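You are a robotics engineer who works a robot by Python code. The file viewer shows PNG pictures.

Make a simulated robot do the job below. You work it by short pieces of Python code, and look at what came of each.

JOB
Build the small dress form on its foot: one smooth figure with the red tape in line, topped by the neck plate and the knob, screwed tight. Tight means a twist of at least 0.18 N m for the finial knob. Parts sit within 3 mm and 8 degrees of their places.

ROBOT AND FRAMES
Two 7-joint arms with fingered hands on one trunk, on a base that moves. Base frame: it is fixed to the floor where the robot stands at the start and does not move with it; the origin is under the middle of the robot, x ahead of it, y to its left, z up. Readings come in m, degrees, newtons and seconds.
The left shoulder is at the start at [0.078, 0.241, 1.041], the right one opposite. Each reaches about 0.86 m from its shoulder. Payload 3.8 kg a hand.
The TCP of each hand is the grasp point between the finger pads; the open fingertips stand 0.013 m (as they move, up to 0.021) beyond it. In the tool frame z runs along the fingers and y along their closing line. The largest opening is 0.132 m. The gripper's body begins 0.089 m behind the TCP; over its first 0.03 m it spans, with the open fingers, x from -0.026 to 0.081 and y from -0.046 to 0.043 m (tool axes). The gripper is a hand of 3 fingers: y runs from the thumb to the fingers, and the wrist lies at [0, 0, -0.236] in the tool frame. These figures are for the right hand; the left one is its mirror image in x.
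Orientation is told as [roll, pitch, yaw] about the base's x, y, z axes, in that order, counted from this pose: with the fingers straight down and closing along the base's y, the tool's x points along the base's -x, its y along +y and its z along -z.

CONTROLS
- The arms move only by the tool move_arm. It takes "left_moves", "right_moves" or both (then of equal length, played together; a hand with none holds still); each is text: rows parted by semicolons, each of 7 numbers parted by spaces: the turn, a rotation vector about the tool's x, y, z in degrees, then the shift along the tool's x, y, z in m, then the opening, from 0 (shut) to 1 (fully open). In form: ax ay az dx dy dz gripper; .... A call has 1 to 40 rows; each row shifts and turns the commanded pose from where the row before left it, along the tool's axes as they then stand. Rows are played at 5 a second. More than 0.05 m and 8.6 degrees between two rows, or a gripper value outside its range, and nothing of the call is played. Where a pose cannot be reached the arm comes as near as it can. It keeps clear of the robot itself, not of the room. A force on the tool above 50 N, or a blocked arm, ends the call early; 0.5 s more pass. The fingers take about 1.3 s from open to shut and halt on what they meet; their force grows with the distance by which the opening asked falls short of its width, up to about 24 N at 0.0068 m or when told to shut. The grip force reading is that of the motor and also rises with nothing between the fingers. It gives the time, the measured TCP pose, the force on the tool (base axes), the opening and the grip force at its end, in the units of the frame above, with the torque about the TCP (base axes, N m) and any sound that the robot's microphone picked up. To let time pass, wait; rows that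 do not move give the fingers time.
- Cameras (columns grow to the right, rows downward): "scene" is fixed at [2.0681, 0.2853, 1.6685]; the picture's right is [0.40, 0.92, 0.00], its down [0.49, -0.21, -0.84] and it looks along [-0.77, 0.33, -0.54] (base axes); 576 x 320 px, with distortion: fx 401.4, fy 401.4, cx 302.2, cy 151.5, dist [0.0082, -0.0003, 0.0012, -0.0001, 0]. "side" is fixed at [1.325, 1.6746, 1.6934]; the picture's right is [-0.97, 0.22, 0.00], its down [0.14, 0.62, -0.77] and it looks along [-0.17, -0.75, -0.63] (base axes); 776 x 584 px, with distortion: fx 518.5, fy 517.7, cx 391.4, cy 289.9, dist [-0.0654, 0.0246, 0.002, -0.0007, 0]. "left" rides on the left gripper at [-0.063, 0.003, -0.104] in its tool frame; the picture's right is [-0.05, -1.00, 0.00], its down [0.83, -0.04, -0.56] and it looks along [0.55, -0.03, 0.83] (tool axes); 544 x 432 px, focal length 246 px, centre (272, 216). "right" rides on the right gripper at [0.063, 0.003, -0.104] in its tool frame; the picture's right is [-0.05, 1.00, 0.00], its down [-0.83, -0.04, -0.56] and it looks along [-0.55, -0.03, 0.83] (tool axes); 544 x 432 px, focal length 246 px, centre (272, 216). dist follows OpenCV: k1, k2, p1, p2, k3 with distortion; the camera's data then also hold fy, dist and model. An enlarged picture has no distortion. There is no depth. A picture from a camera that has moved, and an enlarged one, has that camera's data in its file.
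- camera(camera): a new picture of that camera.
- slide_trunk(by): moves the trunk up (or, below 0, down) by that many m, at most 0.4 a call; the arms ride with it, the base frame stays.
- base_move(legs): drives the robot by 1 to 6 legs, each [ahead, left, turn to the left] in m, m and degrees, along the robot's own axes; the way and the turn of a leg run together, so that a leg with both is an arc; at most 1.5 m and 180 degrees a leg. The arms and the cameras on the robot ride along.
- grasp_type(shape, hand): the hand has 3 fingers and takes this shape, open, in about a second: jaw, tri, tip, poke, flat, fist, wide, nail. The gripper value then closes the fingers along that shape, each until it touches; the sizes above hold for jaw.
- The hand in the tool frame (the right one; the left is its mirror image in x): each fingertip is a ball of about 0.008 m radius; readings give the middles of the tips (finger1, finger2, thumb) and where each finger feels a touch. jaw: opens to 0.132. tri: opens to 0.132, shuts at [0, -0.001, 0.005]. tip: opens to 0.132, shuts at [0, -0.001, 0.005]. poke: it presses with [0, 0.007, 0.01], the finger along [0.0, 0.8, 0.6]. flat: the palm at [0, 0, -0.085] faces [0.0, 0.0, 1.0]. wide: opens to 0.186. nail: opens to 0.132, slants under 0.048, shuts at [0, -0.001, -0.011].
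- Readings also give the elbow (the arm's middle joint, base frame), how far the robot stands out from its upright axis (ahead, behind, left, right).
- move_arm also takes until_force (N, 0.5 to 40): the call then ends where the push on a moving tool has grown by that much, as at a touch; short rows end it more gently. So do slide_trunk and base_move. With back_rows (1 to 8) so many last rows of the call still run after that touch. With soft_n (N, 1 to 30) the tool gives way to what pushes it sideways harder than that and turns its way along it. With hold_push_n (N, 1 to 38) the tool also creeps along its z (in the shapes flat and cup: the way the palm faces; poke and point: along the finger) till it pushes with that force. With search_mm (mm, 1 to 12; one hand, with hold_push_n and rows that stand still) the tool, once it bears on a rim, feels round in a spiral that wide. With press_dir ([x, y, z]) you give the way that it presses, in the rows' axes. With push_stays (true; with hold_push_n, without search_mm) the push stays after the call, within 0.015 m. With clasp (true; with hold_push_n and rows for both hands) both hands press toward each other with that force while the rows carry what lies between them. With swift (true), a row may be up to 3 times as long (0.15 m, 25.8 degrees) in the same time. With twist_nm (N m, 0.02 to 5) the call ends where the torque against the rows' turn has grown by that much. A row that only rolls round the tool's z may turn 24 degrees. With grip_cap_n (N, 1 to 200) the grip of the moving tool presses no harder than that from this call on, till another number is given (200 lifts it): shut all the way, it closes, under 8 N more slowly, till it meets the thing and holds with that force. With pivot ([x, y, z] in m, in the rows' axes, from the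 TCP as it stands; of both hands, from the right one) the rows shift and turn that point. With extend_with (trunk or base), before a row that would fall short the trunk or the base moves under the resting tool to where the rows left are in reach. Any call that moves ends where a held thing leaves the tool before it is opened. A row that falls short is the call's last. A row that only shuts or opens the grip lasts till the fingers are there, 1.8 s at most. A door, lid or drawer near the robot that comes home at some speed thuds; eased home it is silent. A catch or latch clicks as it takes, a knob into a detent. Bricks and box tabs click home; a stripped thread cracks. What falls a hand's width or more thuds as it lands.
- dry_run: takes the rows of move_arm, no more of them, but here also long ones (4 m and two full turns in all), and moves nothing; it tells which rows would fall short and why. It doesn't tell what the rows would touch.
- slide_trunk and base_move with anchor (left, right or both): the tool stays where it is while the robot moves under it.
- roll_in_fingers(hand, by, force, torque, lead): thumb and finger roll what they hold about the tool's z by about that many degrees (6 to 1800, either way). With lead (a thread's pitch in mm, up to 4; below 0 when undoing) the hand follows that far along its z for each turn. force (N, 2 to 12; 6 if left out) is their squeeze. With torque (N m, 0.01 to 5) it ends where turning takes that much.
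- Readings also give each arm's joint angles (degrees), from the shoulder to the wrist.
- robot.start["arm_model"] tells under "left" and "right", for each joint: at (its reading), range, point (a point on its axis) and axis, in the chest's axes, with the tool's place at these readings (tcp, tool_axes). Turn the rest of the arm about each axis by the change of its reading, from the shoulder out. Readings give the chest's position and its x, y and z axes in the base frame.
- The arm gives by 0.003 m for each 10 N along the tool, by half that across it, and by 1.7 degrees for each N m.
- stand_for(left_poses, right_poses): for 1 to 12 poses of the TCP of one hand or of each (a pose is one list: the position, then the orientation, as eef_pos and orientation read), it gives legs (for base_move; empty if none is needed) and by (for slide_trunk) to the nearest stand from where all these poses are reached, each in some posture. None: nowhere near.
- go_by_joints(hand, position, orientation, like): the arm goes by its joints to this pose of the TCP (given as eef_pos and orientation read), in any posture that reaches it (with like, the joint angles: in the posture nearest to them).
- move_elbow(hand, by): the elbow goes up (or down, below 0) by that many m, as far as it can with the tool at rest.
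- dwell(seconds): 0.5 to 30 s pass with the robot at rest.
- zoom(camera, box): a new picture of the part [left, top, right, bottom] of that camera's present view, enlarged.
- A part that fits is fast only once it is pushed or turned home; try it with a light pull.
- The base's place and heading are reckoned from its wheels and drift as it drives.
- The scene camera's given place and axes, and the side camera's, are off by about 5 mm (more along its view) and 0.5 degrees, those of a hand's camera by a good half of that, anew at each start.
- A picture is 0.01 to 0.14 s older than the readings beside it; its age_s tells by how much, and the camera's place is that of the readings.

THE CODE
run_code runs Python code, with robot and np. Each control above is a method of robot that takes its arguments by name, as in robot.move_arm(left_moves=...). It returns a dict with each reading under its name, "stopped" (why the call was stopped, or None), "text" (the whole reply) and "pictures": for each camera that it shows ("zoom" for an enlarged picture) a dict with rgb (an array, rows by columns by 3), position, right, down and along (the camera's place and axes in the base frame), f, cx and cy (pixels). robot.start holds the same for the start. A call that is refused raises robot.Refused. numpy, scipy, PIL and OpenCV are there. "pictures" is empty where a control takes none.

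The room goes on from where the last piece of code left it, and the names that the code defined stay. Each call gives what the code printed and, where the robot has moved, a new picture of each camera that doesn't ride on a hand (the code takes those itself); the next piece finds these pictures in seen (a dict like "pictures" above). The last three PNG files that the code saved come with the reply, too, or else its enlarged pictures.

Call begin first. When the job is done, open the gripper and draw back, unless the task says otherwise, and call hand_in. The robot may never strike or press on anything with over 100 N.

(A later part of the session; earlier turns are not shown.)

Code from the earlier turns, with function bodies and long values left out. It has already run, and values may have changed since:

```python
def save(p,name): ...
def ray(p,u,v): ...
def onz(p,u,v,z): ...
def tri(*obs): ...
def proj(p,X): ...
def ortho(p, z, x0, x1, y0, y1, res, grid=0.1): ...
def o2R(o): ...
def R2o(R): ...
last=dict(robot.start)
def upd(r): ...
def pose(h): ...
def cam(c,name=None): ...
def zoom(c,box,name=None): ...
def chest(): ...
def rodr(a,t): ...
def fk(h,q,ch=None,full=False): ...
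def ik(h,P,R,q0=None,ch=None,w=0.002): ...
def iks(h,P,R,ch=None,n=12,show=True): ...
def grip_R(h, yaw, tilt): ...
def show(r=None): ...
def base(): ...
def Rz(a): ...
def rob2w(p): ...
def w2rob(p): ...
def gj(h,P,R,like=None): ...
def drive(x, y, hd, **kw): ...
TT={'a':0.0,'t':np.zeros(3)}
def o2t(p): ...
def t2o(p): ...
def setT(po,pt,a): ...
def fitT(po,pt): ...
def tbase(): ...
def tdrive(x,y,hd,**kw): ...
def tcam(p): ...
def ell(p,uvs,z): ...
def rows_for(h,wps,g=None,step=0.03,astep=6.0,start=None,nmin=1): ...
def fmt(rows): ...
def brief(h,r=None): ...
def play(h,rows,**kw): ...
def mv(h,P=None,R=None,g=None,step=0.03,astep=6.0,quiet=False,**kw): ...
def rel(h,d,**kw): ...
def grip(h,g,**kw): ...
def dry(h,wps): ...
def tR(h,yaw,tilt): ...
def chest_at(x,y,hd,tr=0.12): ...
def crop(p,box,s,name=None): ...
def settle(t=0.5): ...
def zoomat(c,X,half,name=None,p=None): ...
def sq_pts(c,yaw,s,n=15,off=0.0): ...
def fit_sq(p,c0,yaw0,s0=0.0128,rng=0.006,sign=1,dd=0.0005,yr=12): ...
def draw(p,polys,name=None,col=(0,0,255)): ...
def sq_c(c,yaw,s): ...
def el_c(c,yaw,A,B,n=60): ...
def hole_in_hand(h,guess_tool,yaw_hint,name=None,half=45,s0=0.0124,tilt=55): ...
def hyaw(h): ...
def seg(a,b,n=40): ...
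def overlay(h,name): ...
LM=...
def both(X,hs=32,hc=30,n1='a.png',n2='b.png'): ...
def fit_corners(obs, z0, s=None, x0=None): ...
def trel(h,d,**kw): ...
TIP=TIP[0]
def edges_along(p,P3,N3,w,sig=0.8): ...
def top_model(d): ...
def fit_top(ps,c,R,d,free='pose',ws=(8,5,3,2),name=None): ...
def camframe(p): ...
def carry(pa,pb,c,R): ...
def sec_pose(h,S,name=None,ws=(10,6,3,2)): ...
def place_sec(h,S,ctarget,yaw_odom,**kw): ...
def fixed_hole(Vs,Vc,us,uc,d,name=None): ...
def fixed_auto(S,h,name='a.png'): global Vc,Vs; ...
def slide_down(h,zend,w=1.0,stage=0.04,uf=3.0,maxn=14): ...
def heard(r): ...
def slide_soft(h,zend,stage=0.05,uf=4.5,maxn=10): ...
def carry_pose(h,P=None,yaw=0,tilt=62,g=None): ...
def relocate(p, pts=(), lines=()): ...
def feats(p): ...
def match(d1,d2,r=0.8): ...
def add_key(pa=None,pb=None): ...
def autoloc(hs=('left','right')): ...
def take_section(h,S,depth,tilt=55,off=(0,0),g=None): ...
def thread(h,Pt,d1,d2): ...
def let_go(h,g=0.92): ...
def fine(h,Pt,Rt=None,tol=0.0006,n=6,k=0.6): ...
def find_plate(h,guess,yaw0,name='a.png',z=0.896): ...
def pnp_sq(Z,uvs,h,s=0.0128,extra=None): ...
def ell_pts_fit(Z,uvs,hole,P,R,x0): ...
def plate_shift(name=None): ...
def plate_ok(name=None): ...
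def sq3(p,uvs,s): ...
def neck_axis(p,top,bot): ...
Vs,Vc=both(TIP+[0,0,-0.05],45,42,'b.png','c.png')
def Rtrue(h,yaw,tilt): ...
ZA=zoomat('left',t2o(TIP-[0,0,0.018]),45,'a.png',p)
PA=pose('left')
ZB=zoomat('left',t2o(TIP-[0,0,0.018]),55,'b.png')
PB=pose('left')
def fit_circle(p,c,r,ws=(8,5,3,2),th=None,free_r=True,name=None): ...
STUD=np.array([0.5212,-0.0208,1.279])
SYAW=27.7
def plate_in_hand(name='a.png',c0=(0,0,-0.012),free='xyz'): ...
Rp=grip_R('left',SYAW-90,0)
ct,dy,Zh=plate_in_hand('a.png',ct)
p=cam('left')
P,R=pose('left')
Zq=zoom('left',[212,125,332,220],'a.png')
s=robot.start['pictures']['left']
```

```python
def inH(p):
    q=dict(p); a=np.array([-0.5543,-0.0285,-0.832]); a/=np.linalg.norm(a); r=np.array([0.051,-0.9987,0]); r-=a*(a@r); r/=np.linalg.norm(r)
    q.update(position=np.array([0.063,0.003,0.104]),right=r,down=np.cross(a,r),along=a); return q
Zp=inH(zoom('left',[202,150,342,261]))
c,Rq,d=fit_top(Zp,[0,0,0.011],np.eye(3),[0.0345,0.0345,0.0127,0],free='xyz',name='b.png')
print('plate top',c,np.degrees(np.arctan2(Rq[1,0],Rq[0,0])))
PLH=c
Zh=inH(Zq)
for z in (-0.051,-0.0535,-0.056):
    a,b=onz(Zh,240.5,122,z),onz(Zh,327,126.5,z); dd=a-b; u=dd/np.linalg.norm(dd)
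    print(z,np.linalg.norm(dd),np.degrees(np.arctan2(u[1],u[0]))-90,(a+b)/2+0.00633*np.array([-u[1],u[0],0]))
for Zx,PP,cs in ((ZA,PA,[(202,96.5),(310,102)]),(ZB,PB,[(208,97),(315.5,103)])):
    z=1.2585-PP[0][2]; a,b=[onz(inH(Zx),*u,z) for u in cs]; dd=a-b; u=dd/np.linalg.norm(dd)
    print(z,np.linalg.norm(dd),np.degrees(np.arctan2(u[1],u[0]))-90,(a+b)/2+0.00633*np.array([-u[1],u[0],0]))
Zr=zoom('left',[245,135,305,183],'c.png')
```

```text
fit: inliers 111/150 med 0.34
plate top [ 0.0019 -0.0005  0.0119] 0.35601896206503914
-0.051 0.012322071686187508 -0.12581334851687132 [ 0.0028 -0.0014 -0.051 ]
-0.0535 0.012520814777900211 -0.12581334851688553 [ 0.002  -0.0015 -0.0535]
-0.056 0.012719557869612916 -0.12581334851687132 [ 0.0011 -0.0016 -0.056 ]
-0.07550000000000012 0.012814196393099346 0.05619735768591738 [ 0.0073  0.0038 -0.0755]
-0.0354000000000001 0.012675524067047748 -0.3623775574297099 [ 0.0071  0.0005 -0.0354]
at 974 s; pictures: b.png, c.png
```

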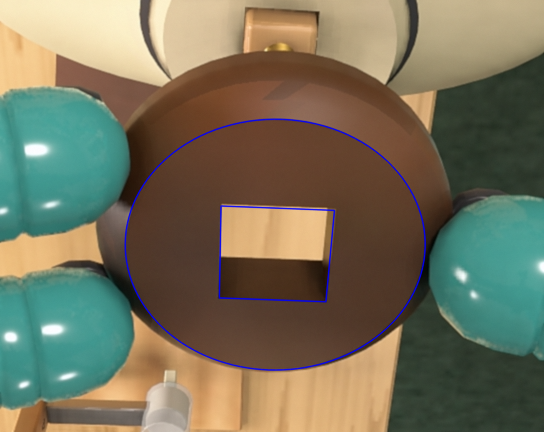

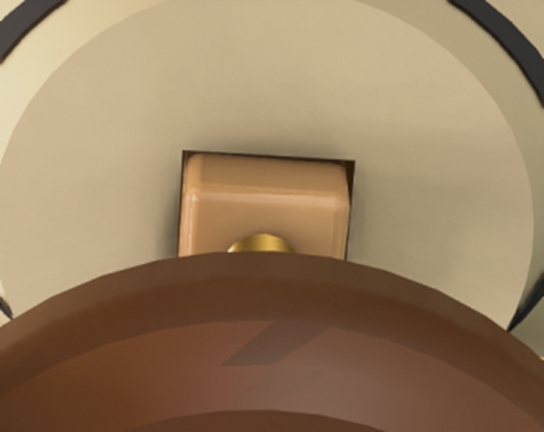

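```python
rows=[[0,0,0,0,-0.001,0.005,0]]+[[0,0,0,0,0,0.005,0]]*4+[[0,0,0,0,0,0.0025,0]]*9
r=play('left',rows,until_force=2.0); brief('left',r); r=settle(0.8); print(r['left_mean force'],pose('left')[0])
Zp=inH(zoom('left',[202,150,342,261],'a.png'))
c,Rq,d=fit_top(Zp,PLH,np.eye(3),[0.0345,0.0345,0.0127,0],free='xyz')
print('plate top',c,np.degrees(np.arctan2(Rq[1,0],Rq[0,0])))
Zs=inH(zoom('left',[242,188,302,236],'b.png'))
both(TIP-[0,0,0.01],30,25,'c.png',None)
```

```text
left odom [ 0.5231 -0.0207  1.2629] true [0.698  0.4457 1.2629] ori [0.0, -0.4, -62.1] F [-0.4, -0.5, -1.1] T [0.0, 0.0, 0.01] w 0.0324 gf 5.2 q [139, 36, -90, 65, 131, -102, 61] stop: None
[0.4, -0.09, -0.02] [ 0.523  -0.0207  1.263 ]
fit: inliers 131/150 med 0.25
plate top [ 0.0019 -0.0006  0.0118] 0.2572116377067971
at 978 s; pictures: scene, side, a.png, b.png, c.png
```

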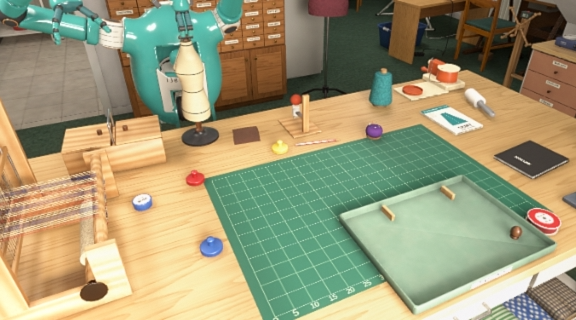

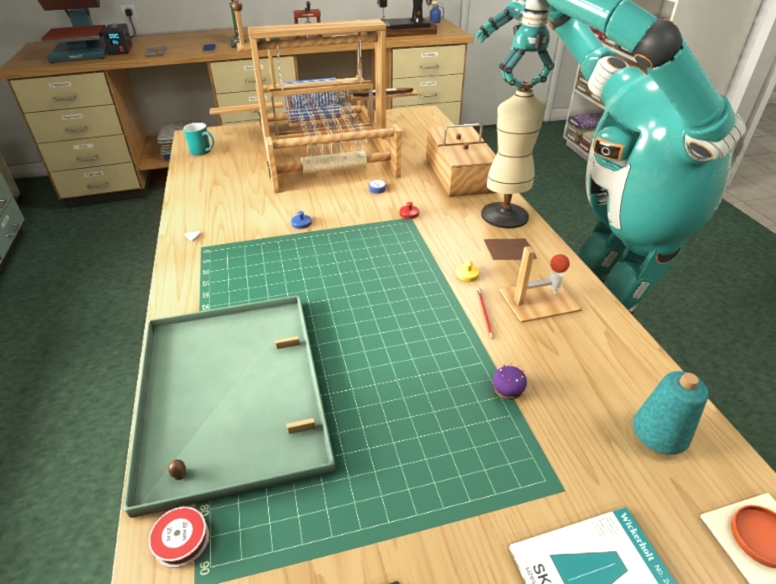

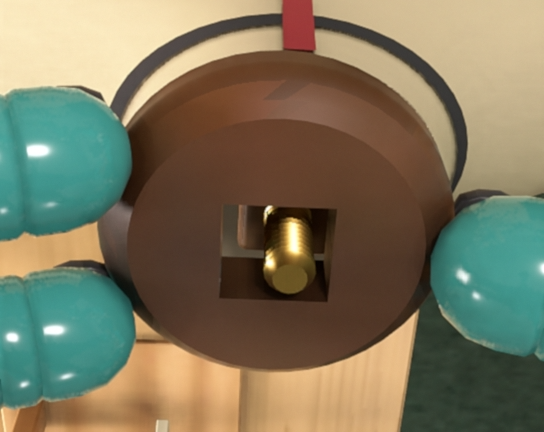

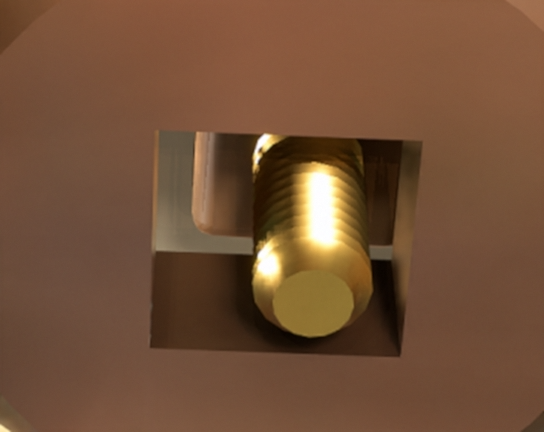

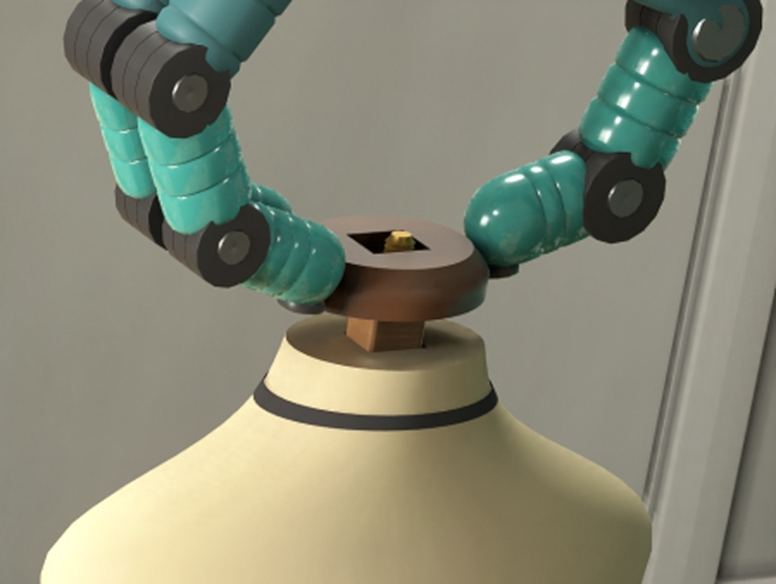

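```python
for z in (0.012,0.013,0.014,0.015,0.016):
    t=onz(Zs,313,303.5,z); zs=z-0.0145
    print(z,'tip',t,'shaft far edge',onz(Zs,225,235,zs-0.0005),onz(Zs,380,244,zs-0.0005),'left edge',onz(Zs,194,170,zs-0.001))
print([onz(Zs,*u,0.0118) for u in((156,130),(423,141),(400,356),(151,347))])
print('bottom far edge',onz(Zs,156,251,0.0028),onz(Zs,392,261,0.0028))
# side view: stud tip against the plate's hole
cs=[(345,234),(393,229),(431,247),(378,254)]
X=[onz(Vs,*u,1.277) for u in cs]; print(X,np.mean(X,0)); print([onz(Vs,401,234,z) for z in(1.277,1.278,1.279,1.280,1.281)])
```

```text
0.012 tip [-0.0013 -0.0024  0.012 ] shaft far edge [-0.0072  0.0021 -0.003 ] [-0.0074 -0.0069 -0.003 ] left edge [-0.0032  0.004  -0.0035]
0.013 tip [-0.0006 -0.0023  0.013 ] shaft far edge [-0.0066  0.0021 -0.002 ] [-0.0068 -0.0068 -0.002 ] left edge [-0.0026  0.004  -0.0025]
0.014 tip [ 0.0001 -0.0023  0.014 ] shaft far edge [-0.0059  0.0021 -0.001 ] [-0.0061 -0.0067 -0.001 ] left edge [-0.002   0.004  -0.0015]
0.015 tip [ 0.0008 -0.0022  0.015 ] shaft far edge [-0.0053  0.0021  0.    ] [-0.0054 -0.0066  0.    ] left edge [-0.0014  0.004  -0.0005]
0.016 tip [ 0.0015 -0.0022  0.016 ] shaft far edge [-0.0046  0.0021  0.001 ] [-0.0048 -0.0065  0.001 ] left edge [-0.0008  0.004   0.0005]
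[array([0.0083, 0.0058, 0.0118]), array([ 0.0084, -0.0071,  0.0118]), array([-0.0045, -0.0071,  0.0118]), array([-0.0046,  0.0058,  0.0118])]
bottom far edge [-0.0047  0.0059  0.0028] [-0.0047 -0.0071  0.0028]
[array([0.7469, 0.5211, 1.277 ]), array([0.7317, 0.5203, 1.277 ]), array([0.7276, 0.5369, 1.277 ]), array([0.7447, 0.5389, 1.277 ])] [0.7377 0.5293 1.277 ]
[array([0.7313, 0.5247, 1.277 ]), array([0.7327, 0.5275, 1.278 ]), array([0.7341, 0.5303, 1.279 ]), array([0.7356, 0.533 , 1.28  ]), array([0.737 , 0.5358, 1.281 ])]
at 978 s; pictures: none, as the robot has not moved
```

```python
r=play('left',[[0,0,0,0.0017,-0.0014,0,0]]); r=settle(1.0); print(r['left_mean force'],pose('left')[0])
Zs=inH(zoom('left',[242,188,302,236],'a.png'))
Zp=inH(zoom('left',[202,150,342,261],'b.png'))
Vs=zoomat('side',TIP-[0,0,0.01],25,'c.png')
```

```text
[0.19, 0.13, -0.06] [ 0.5202 -0.0194  1.2637]
at 979 s; pictures: scene, side, a.png, b.png, c.png
```

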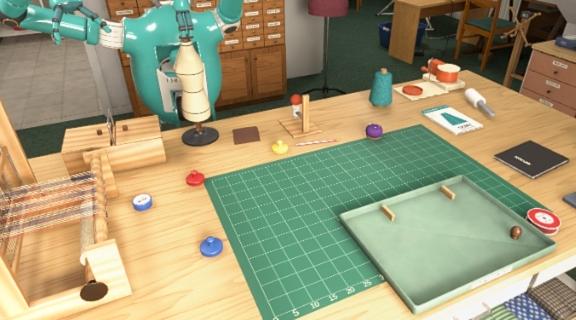

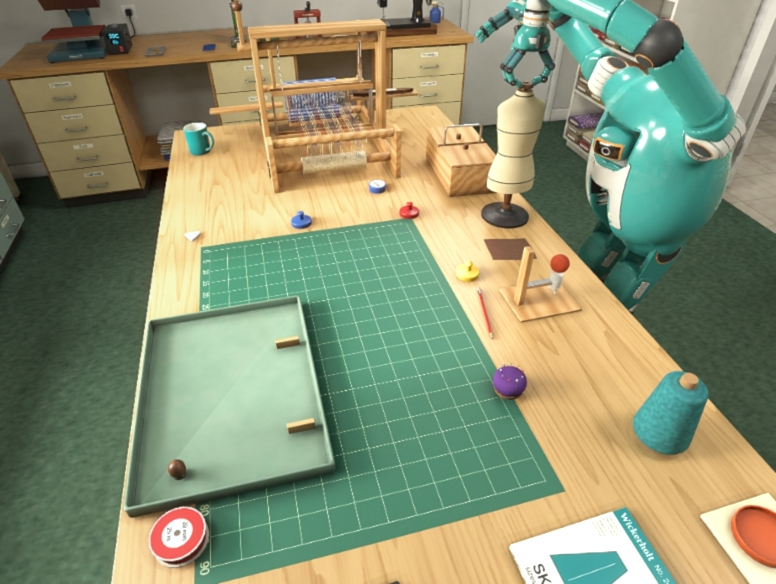

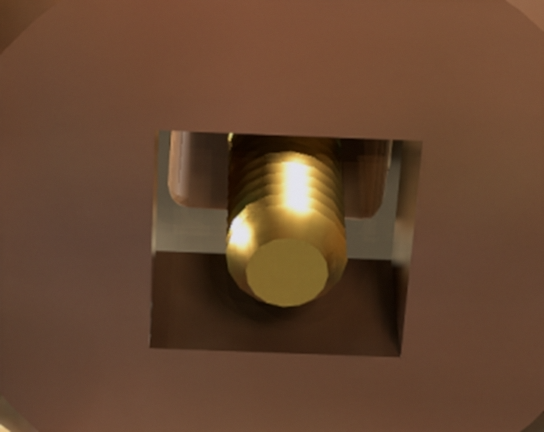

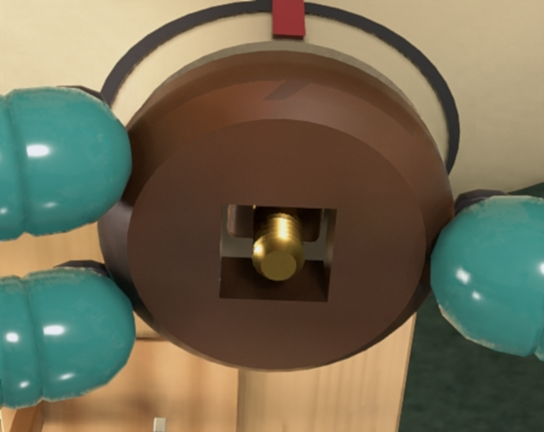

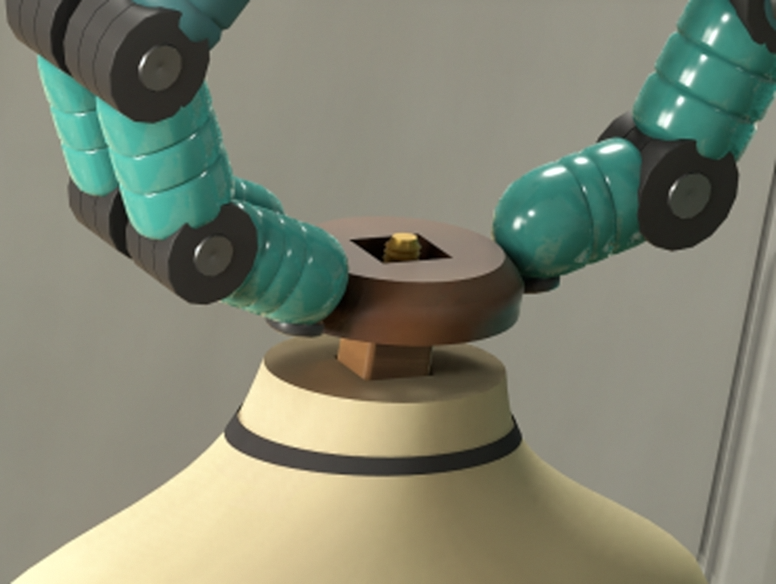

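```python
print(onz(Zs,287,272,0.0138))
r=play('left',[[0,0,0,0,-0.0002,0.001,0]]+[[0,0,0,0,0,0.001,0]]*12,until_force=2.0); brief('left',r); print(heard(r)); r=settle(1.0); print(r['left_mean force'],pose('left')[0])
Zs=inH(zoom('left',[242,188,302,236],'a.png'))
Zp=inH(zoom('left',[202,150,342,261],'b.png'))
Vs=zoomat('side',TIP-[0,0,0.01],25,'c.png')
```

```text
[ 0.0018 -0.0009  0.0138]
left odom [ 0.5202 -0.0187  1.2572] true [0.6963 0.4487 1.2572] ori [0.0, -0.5, -62.2] F [1.5, 0.6, -0.4] T [0.0, 0.01, -0.03] w 0.0326 gf 5.3 q [138, 37, -90, 67, 131, -101, 62] stop: stopped in row 8 (left hand): the force on the tool changed by as much as was asked; the commanded pose now lies on the row's line, as far along as the tool got
[]
[0.38, 0.03, 0.0] [ 0.5202 -0.0187  1.2573]
at 982 s; pictures: scene, side, a.png, b.png, c.png
```

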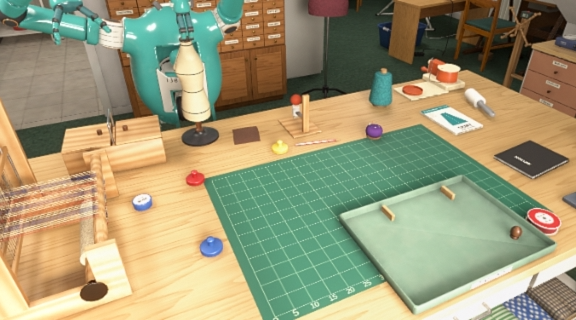

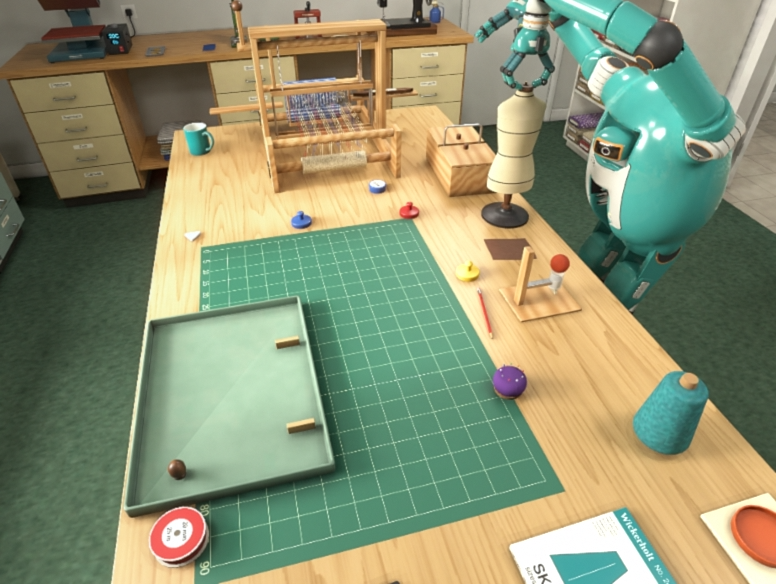

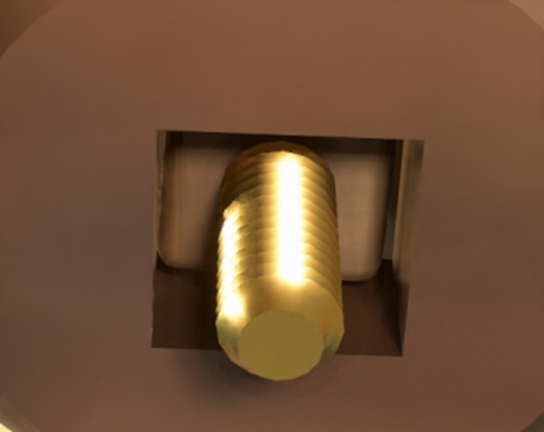

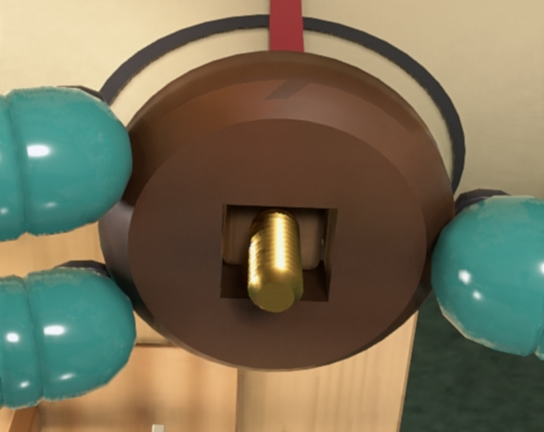

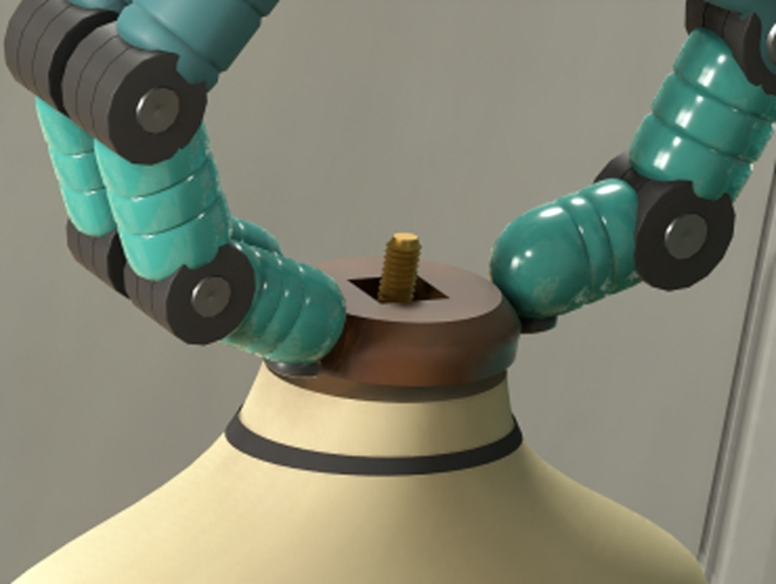

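```python
r=play('left',[[0,0,0,0,0,0.001,0]]*5,until_force=3.0); brief('left',r); print(heard(r)); r=settle(1.0); print(r['left_mean force'],pose('left')[0])
Zs=inH(zoom('left',[242,188,302,236],'a.png'))
Vs=zoomat('side',TIP-[0,0,0.01],25,'c.png')
```

```text
left odom [ 0.5207 -0.0196  1.253 ] true [0.6963 0.4477 1.253 ] ori [0.0, -0.5, -62.2] F [-0.1, 0.6, 1.7] T [0.02, 0.02, 0.0] w 0.0328 gf 5.4 q [138, 37, -90, 68, 131, -100, 62] stop: stopped in row 5 (left hand): the force on the tool changed by as much as was asked; the commanded pose now lies on the row's line, as far along as the tool got
[]
[0.48, 0.15, 0.88] [ 0.5207 -0.0196  1.253 ]
at 985 s; pictures: scene, side, a.png, c.png
```

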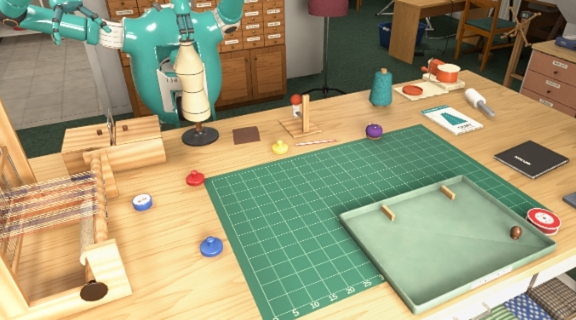

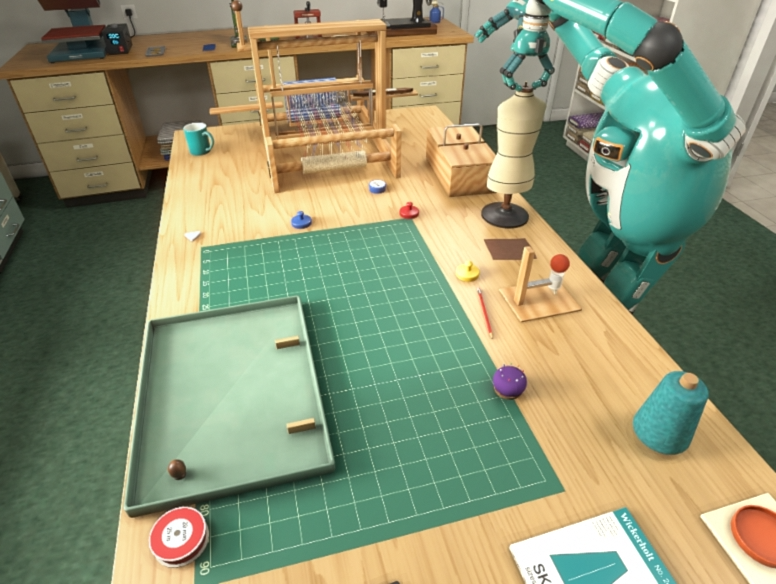

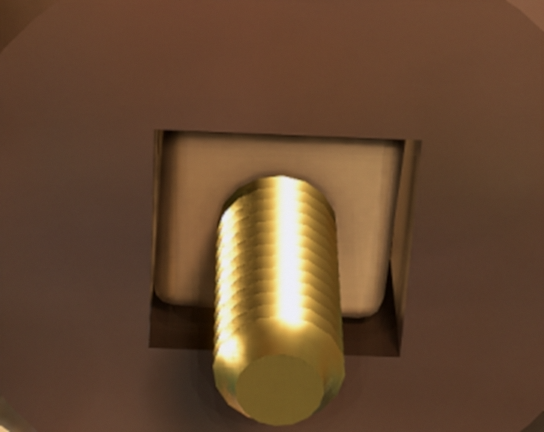

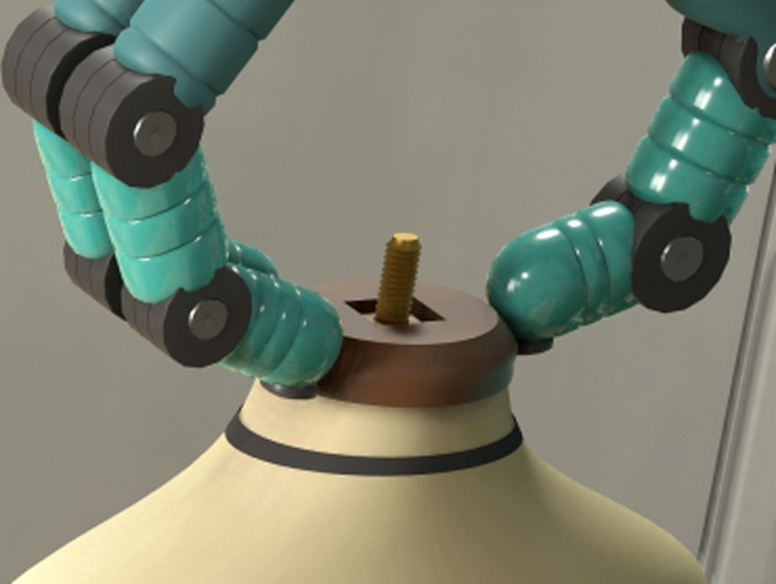

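```python
r=play('left',[[0,0,0,0,0,0,0.37]]*2); brief('left',r)
r=play('left',[[0,0,0,0,0,-0.008,0.37]]*6); settle(0.8); brief('left',r)
Zp=inH(zoom('left',[212,110,332,205],'a.png'))
Vs=zoomat('side',TIP-[0,0,0.01],25,'b.png')
Vc=zoomat('scene',TIP-[0,0,0.01],24,'c.png')
```

```text
left odom [ 0.5206 -0.0197  1.2529] true [0.6962 0.4476 1.2529] ori [0.0, -0.5, -62.2] F [-0.7, 0.0, 0.2] T [0.01, 0.03, 0.01] w 0.0492 gf 0.2 q [138, 37, -90, 68, 131, -100, 62] stop: None
left odom [ 0.5186 -0.0193  1.3015] true [0.6945 0.4489 1.3015] ori [0.0, -0.5, -62.2] F [-0.3, -0.1, 0.6] T [0.0, -0.03, -0.01] w 0.0492 gf 0.2 q [141, 34, -88, 57, 131, -108, 59] stop: None
at 989 s; pictures: scene, side, a.png, b.png, c.png
```

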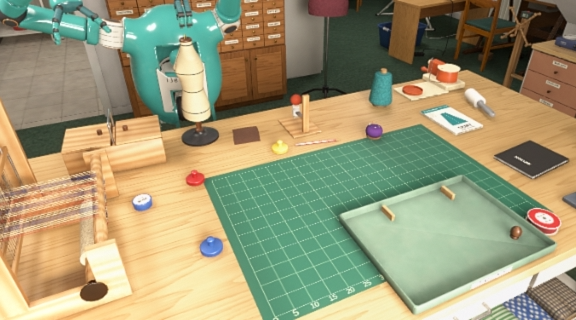

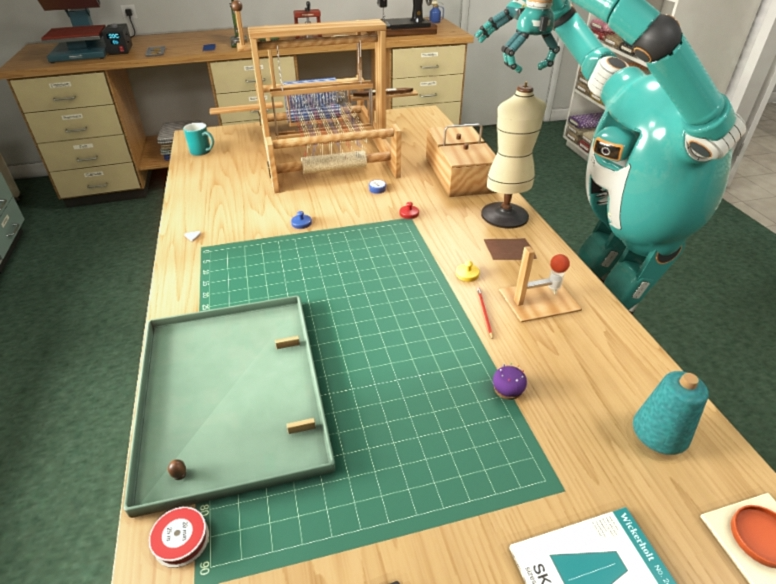

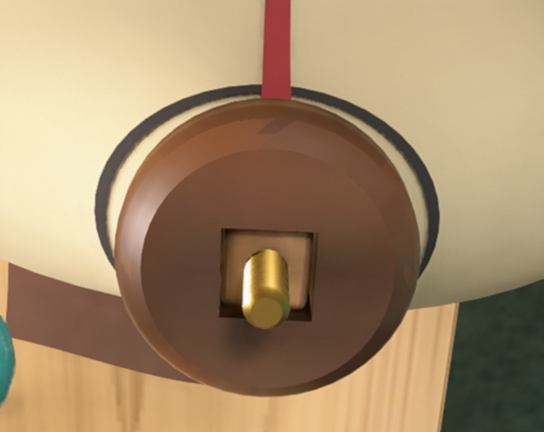

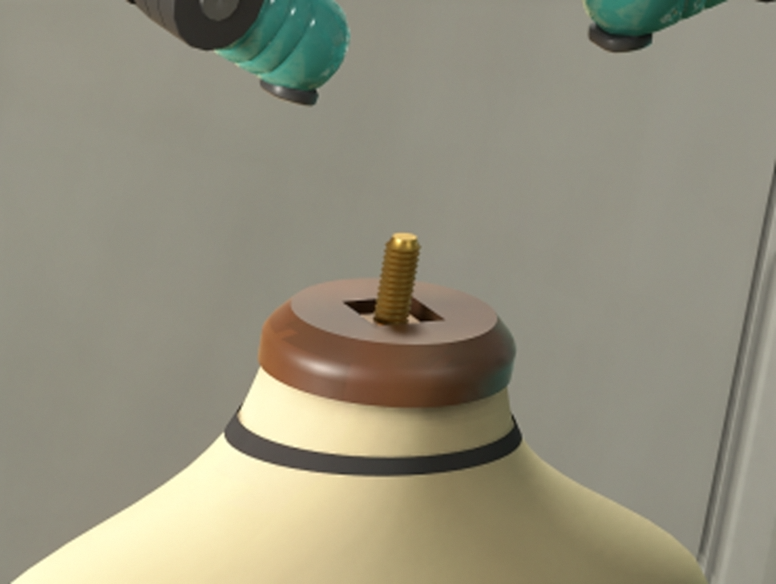

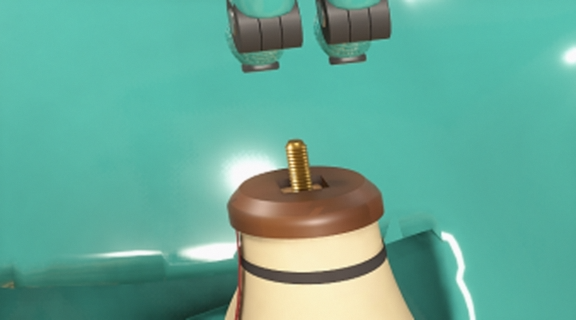

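```python
setT(STUD,TIP,TT['a'])
mv('left',pose('left')[0]+[0,0,0.02],step=0.01)
mv('left',t2o([0.66,0.66,1.31]),tR('left',-60,5))
mv('left',t2o([0.70,0.78,1.20]),tR('left',-20,35),g=1.0)
tdrive(-0.15,0.55,None)
```

```text
left odom [ 0.5198 -0.0178  1.3219] true [0.6934 0.4563 1.3219] ori [0.0, -0.4, -62.0] F [0.6, 0.4, 0.2] T [-0.04, 0.01, -0.01] w 0.0492 gf 0.1 q [142, 32, -88, 50, 130, -112, 57] stop: None
left odom [0.4021 0.152  1.3127] true [0.6616 0.6604 1.3127] ori [0.0, -5.2, -34.5] F [-1.1, 0.3, 0.2] T [-0.01, 0.0, 0.01] w 0.0492 gf 0.1 q [141, 70, -92, 84, 130, -107, 78] stop: None
   MISS [0.0013 0.0011 0.0027] 0.4
left odom [0.3844 0.2755 1.1975] true [0.6995 0.7793 1.1975] ori [0.6, -34.6, 5.8] F [0.3, 0.4, 0.6] T [-0.03, 0.03, 0.01] w 0.132 gf 0.1 q [130, 105, -96, 119, 106, -69, 111] stop: None
drive -> [-0.2578, -0.2941, 26.0] None
  true (array([-0.1268,  0.5467]), np.float64(0.1439642909632255))
at 997 s; pictures: scene, side
```

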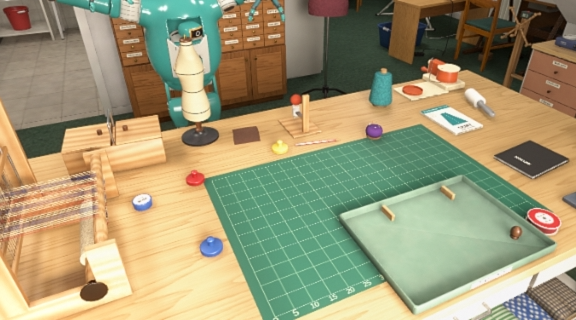

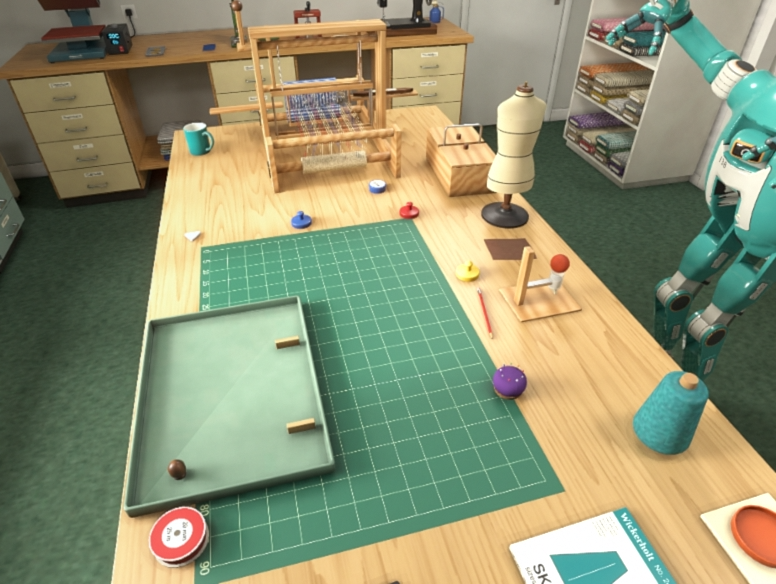

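```python
carry_pose('right',[0.55,-0.19,1.1],0,75)
carry_pose('left',[0.58,0.19,1.15],0,85)
print(last['stands out'])
settle(0.8)
p=overlay('left','a.png'); overlay('right','b.png')
q=tcam(p)
for k in ('pin','ball','post','foot'): print(k,proj(q,LM[k])[0])
print(proj(q,TIP))
```

```text
right odom [ 0.3203 -0.2245  1.1012] true [0.4238 0.3573 1.1012] ori [0.2, 75.1, -153.8] F [-0.4, -0.1, 0.4] T [-0.04, 0.0, 0.0] w 0.1321 gf 0.1 q [35, 3, -1, 132, -8, -83, 98] stop: None
left odom [0.1817 0.1316 1.1487] true [0.4544 0.7382 1.1487] ori [3.2, -84.9, 22.6] F [-0.2, 0.6, 0.8] T [-0.01, 0.0, 0.02] w 0.132 gf 0.1 q [38, 1, 2, 127, -9, -72, 96] stop: None
[0.596, 0.28, 0.308, 0.305]
pin [142.4151 163.8544]
ball [215.461  183.0529]
post [220.1973 133.8394]
foot [420.3322 234.9345]
[[581.7048 -45.3363]]
at 1008 s; pictures: scene, side, a.png, b.png
```

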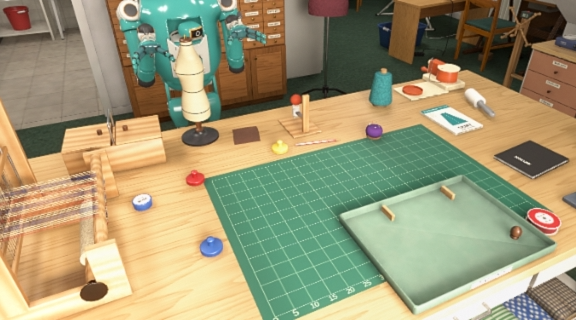

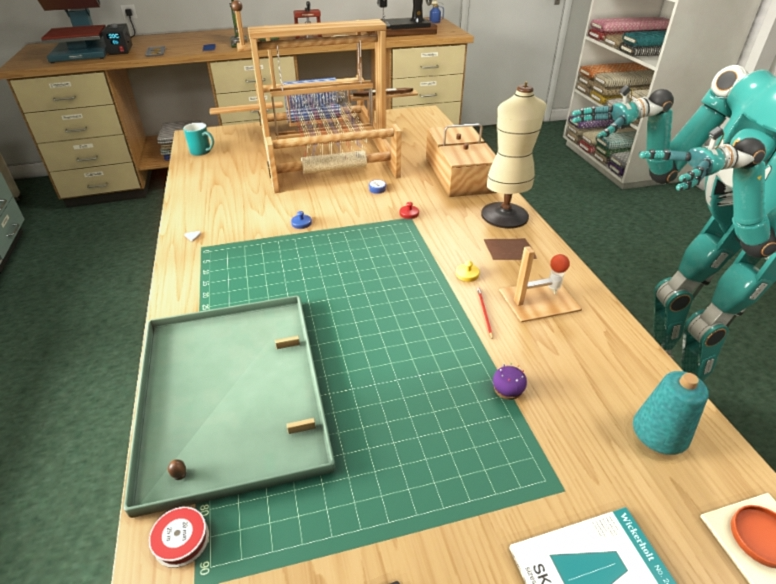

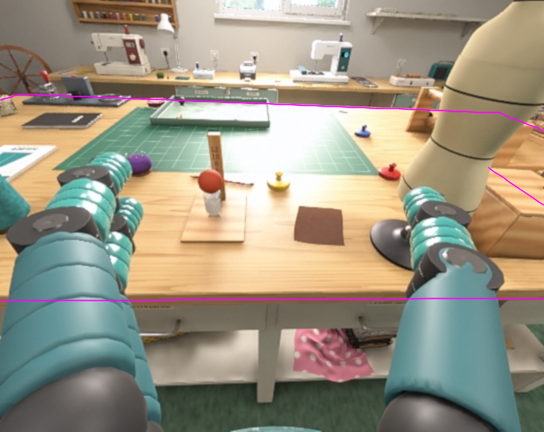

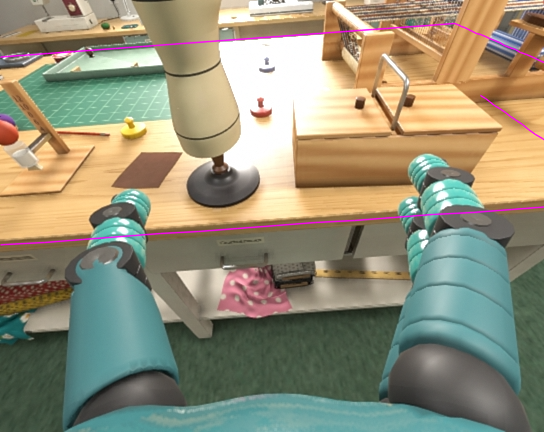

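```python
relocate(p,pts=[((137.5,163),LM['pin']),((209.5,181),LM['ball']),((214.5,132.5),LM['post'])])
tdrive(-0.16,0.55,-88)
settle(0.5); overlay('left','a.png')
tdrive(-0.05,-0.75,-40)
settle(0.5); overlay('left','b.png'); overlay('right','c.png')
```

```text
shift [-0.0092 -0.0016 -0.644 ] res [ 0.1  0.1  0.2  0.1 -0.3 -0.1] (array([-0.1362,  0.5452]), np.float64(-0.5000844393516104))
drive -> [-0.2794, -0.2985, -61.3] None
  true (array([-0.1573,  0.5508]), np.float64(-87.8000844393516))
drive -> [0.3659, -1.3809, -12.2] None
  true (array([-0.0628, -0.7058]), np.float64(-38.7000844393516))
at 1023 s; pictures: scene, side, a.png, b.png, c.png
```

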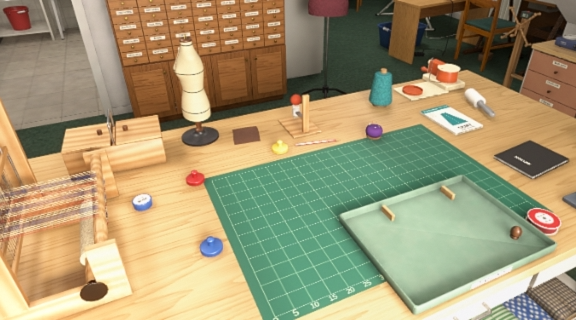

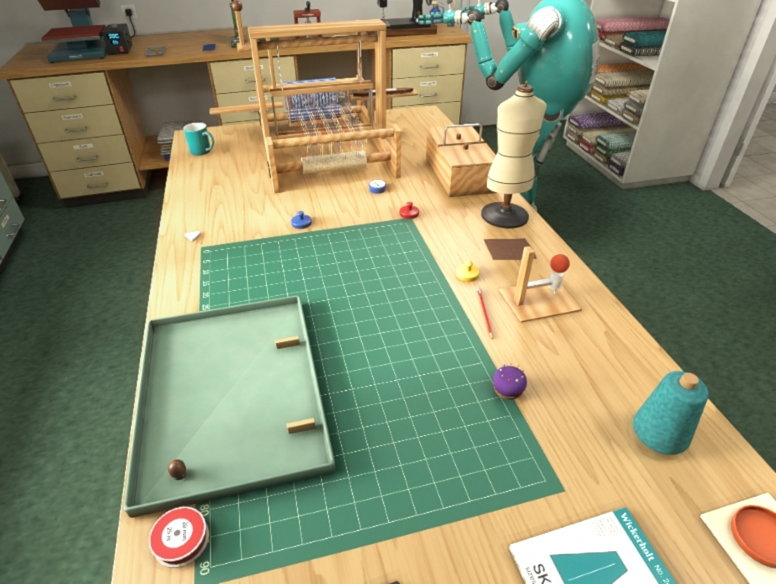

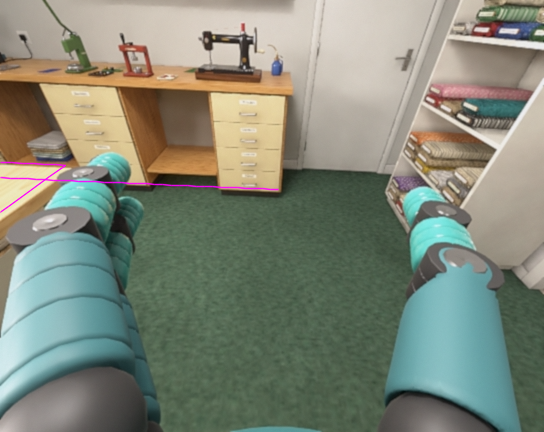

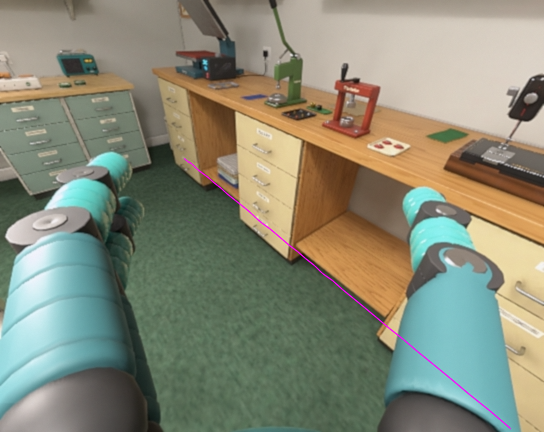

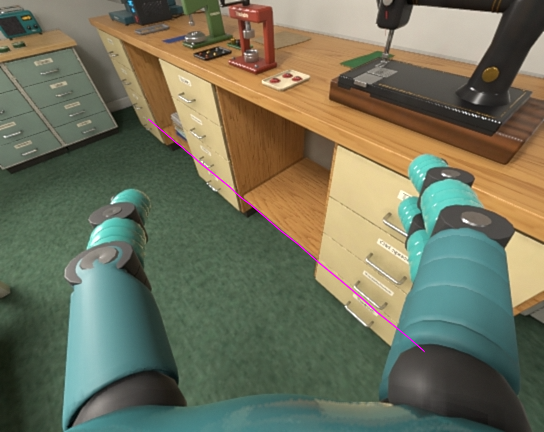

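```python
tdrive(-0.05,-0.72,2)
tdrive(0.0,-0.95,None)
settle(0.6); ok=autoloc(); overlay('left','b.png'); overlay('right','c.png')
```

```text
drive -> [0.3858, -1.3821, 29.2] None
  true (array([-0.0455, -0.7158]), np.float64(2.6999155606484067))
drive -> [0.5324, -1.5735, 29.3] None
  true (array([ 0.0003, -0.9525]), np.float64(2.799915560648401))
autoloc shift [ 0.0195 -0.0265 -2.235 ] inliers 154 165 (array([ 0.0199, -0.9793]), np.float64(0.564924520409761))
at 1029 s; pictures: scene, side, b.png, c.png
```

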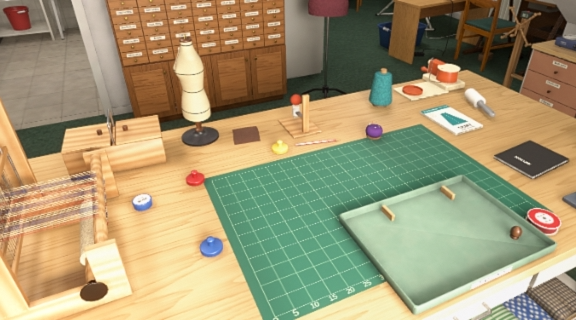

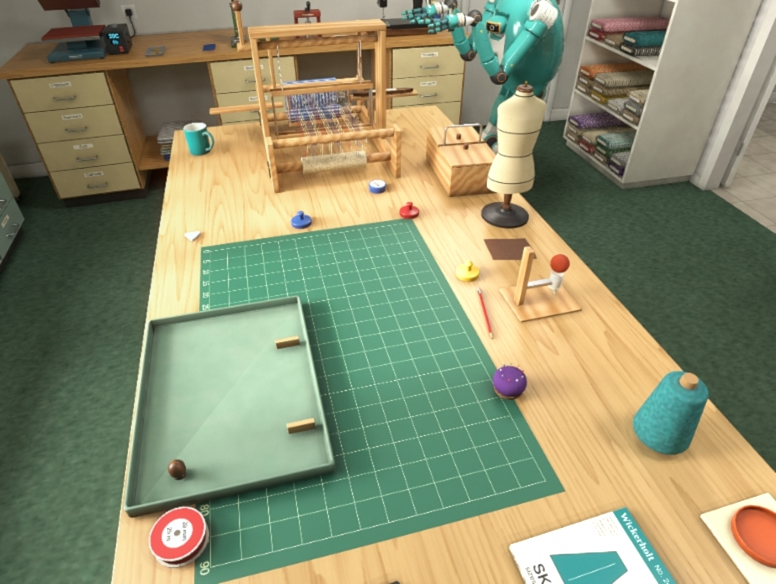

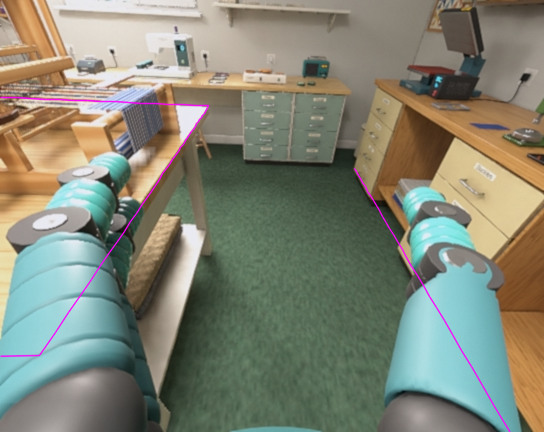

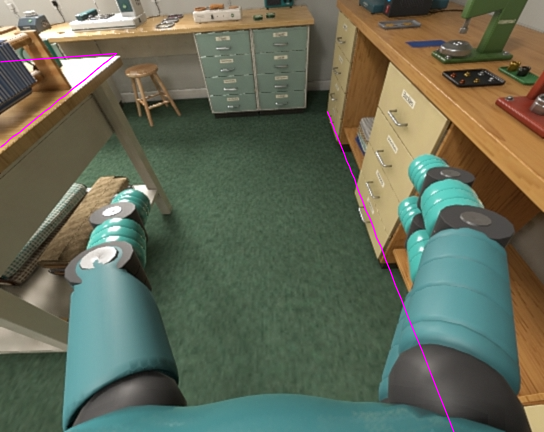

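```python
tdrive(0.02,-1.06,None)
tdrive(1.05,-1.05,None)
settle(0.6); overlay('left','a.png'); overlay('right','b.png')
```

```text
drive -> [0.5685, -1.6445, 29.6] None
  true (array([ 0.0174, -1.0585]), np.float64(0.8649245204097724))
drive -> [1.458, -1.1563, 29.4] None
  true (array([ 1.032 , -1.0581]), np.float64(0.6649245204097838))
at 1036 s; pictures: scene, side, a.png, b.png
```

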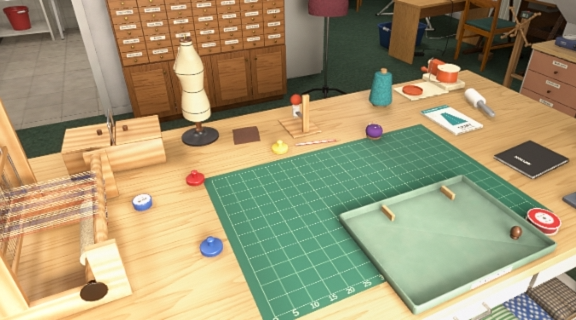

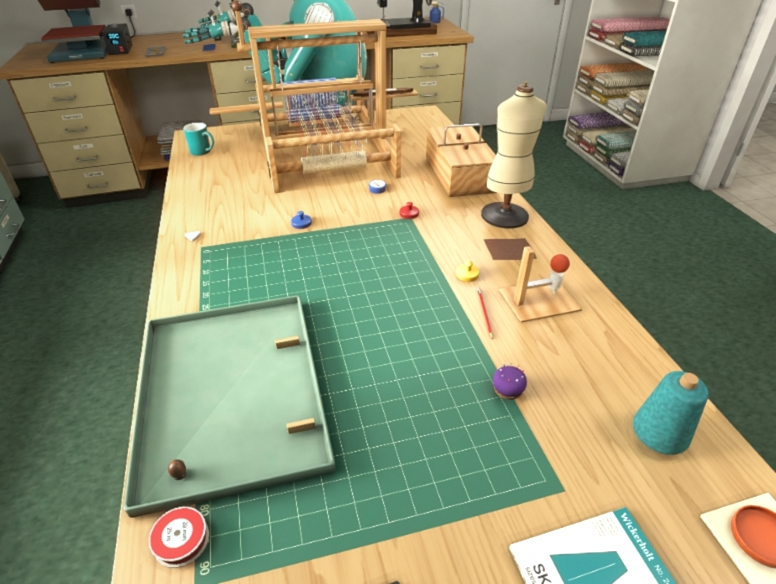

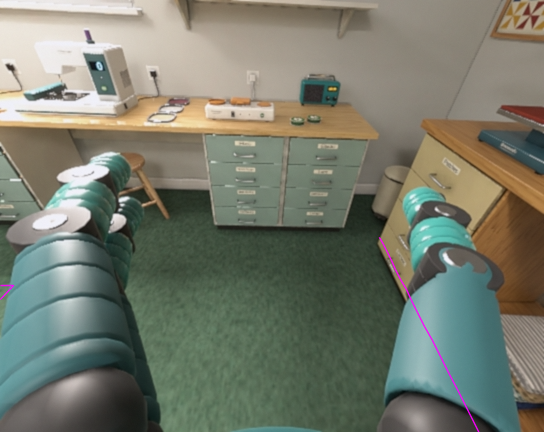

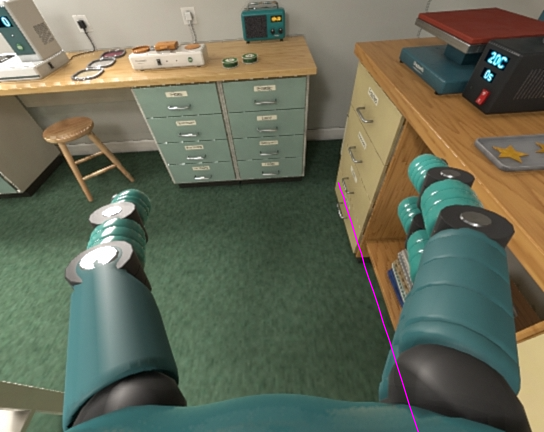

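```python
tdrive(2.08,-1.02,45)
tdrive(2.17,-0.85,91)
settle(0.6); ok=autoloc(); overlay('left','a.png'); overlay('right','b.png')
```

```text
drive -> [2.3618, -0.6232, 74.4] None
  true (array([ 2.0808, -1.0252]), np.float64(45.664924520409784))
drive -> [2.3532, -0.4354, 119.8] None
  true (array([ 2.1636, -0.8563]), np.float64(91.06492452040976))
autoloc shift [ 0.0244  0.0276 -2.6315] inliers 184 185 (array([ 2.1879, -0.8287]), np.float64(88.43338278028938))
at 1048 s; pictures: scene, side, a.png, b.png
```

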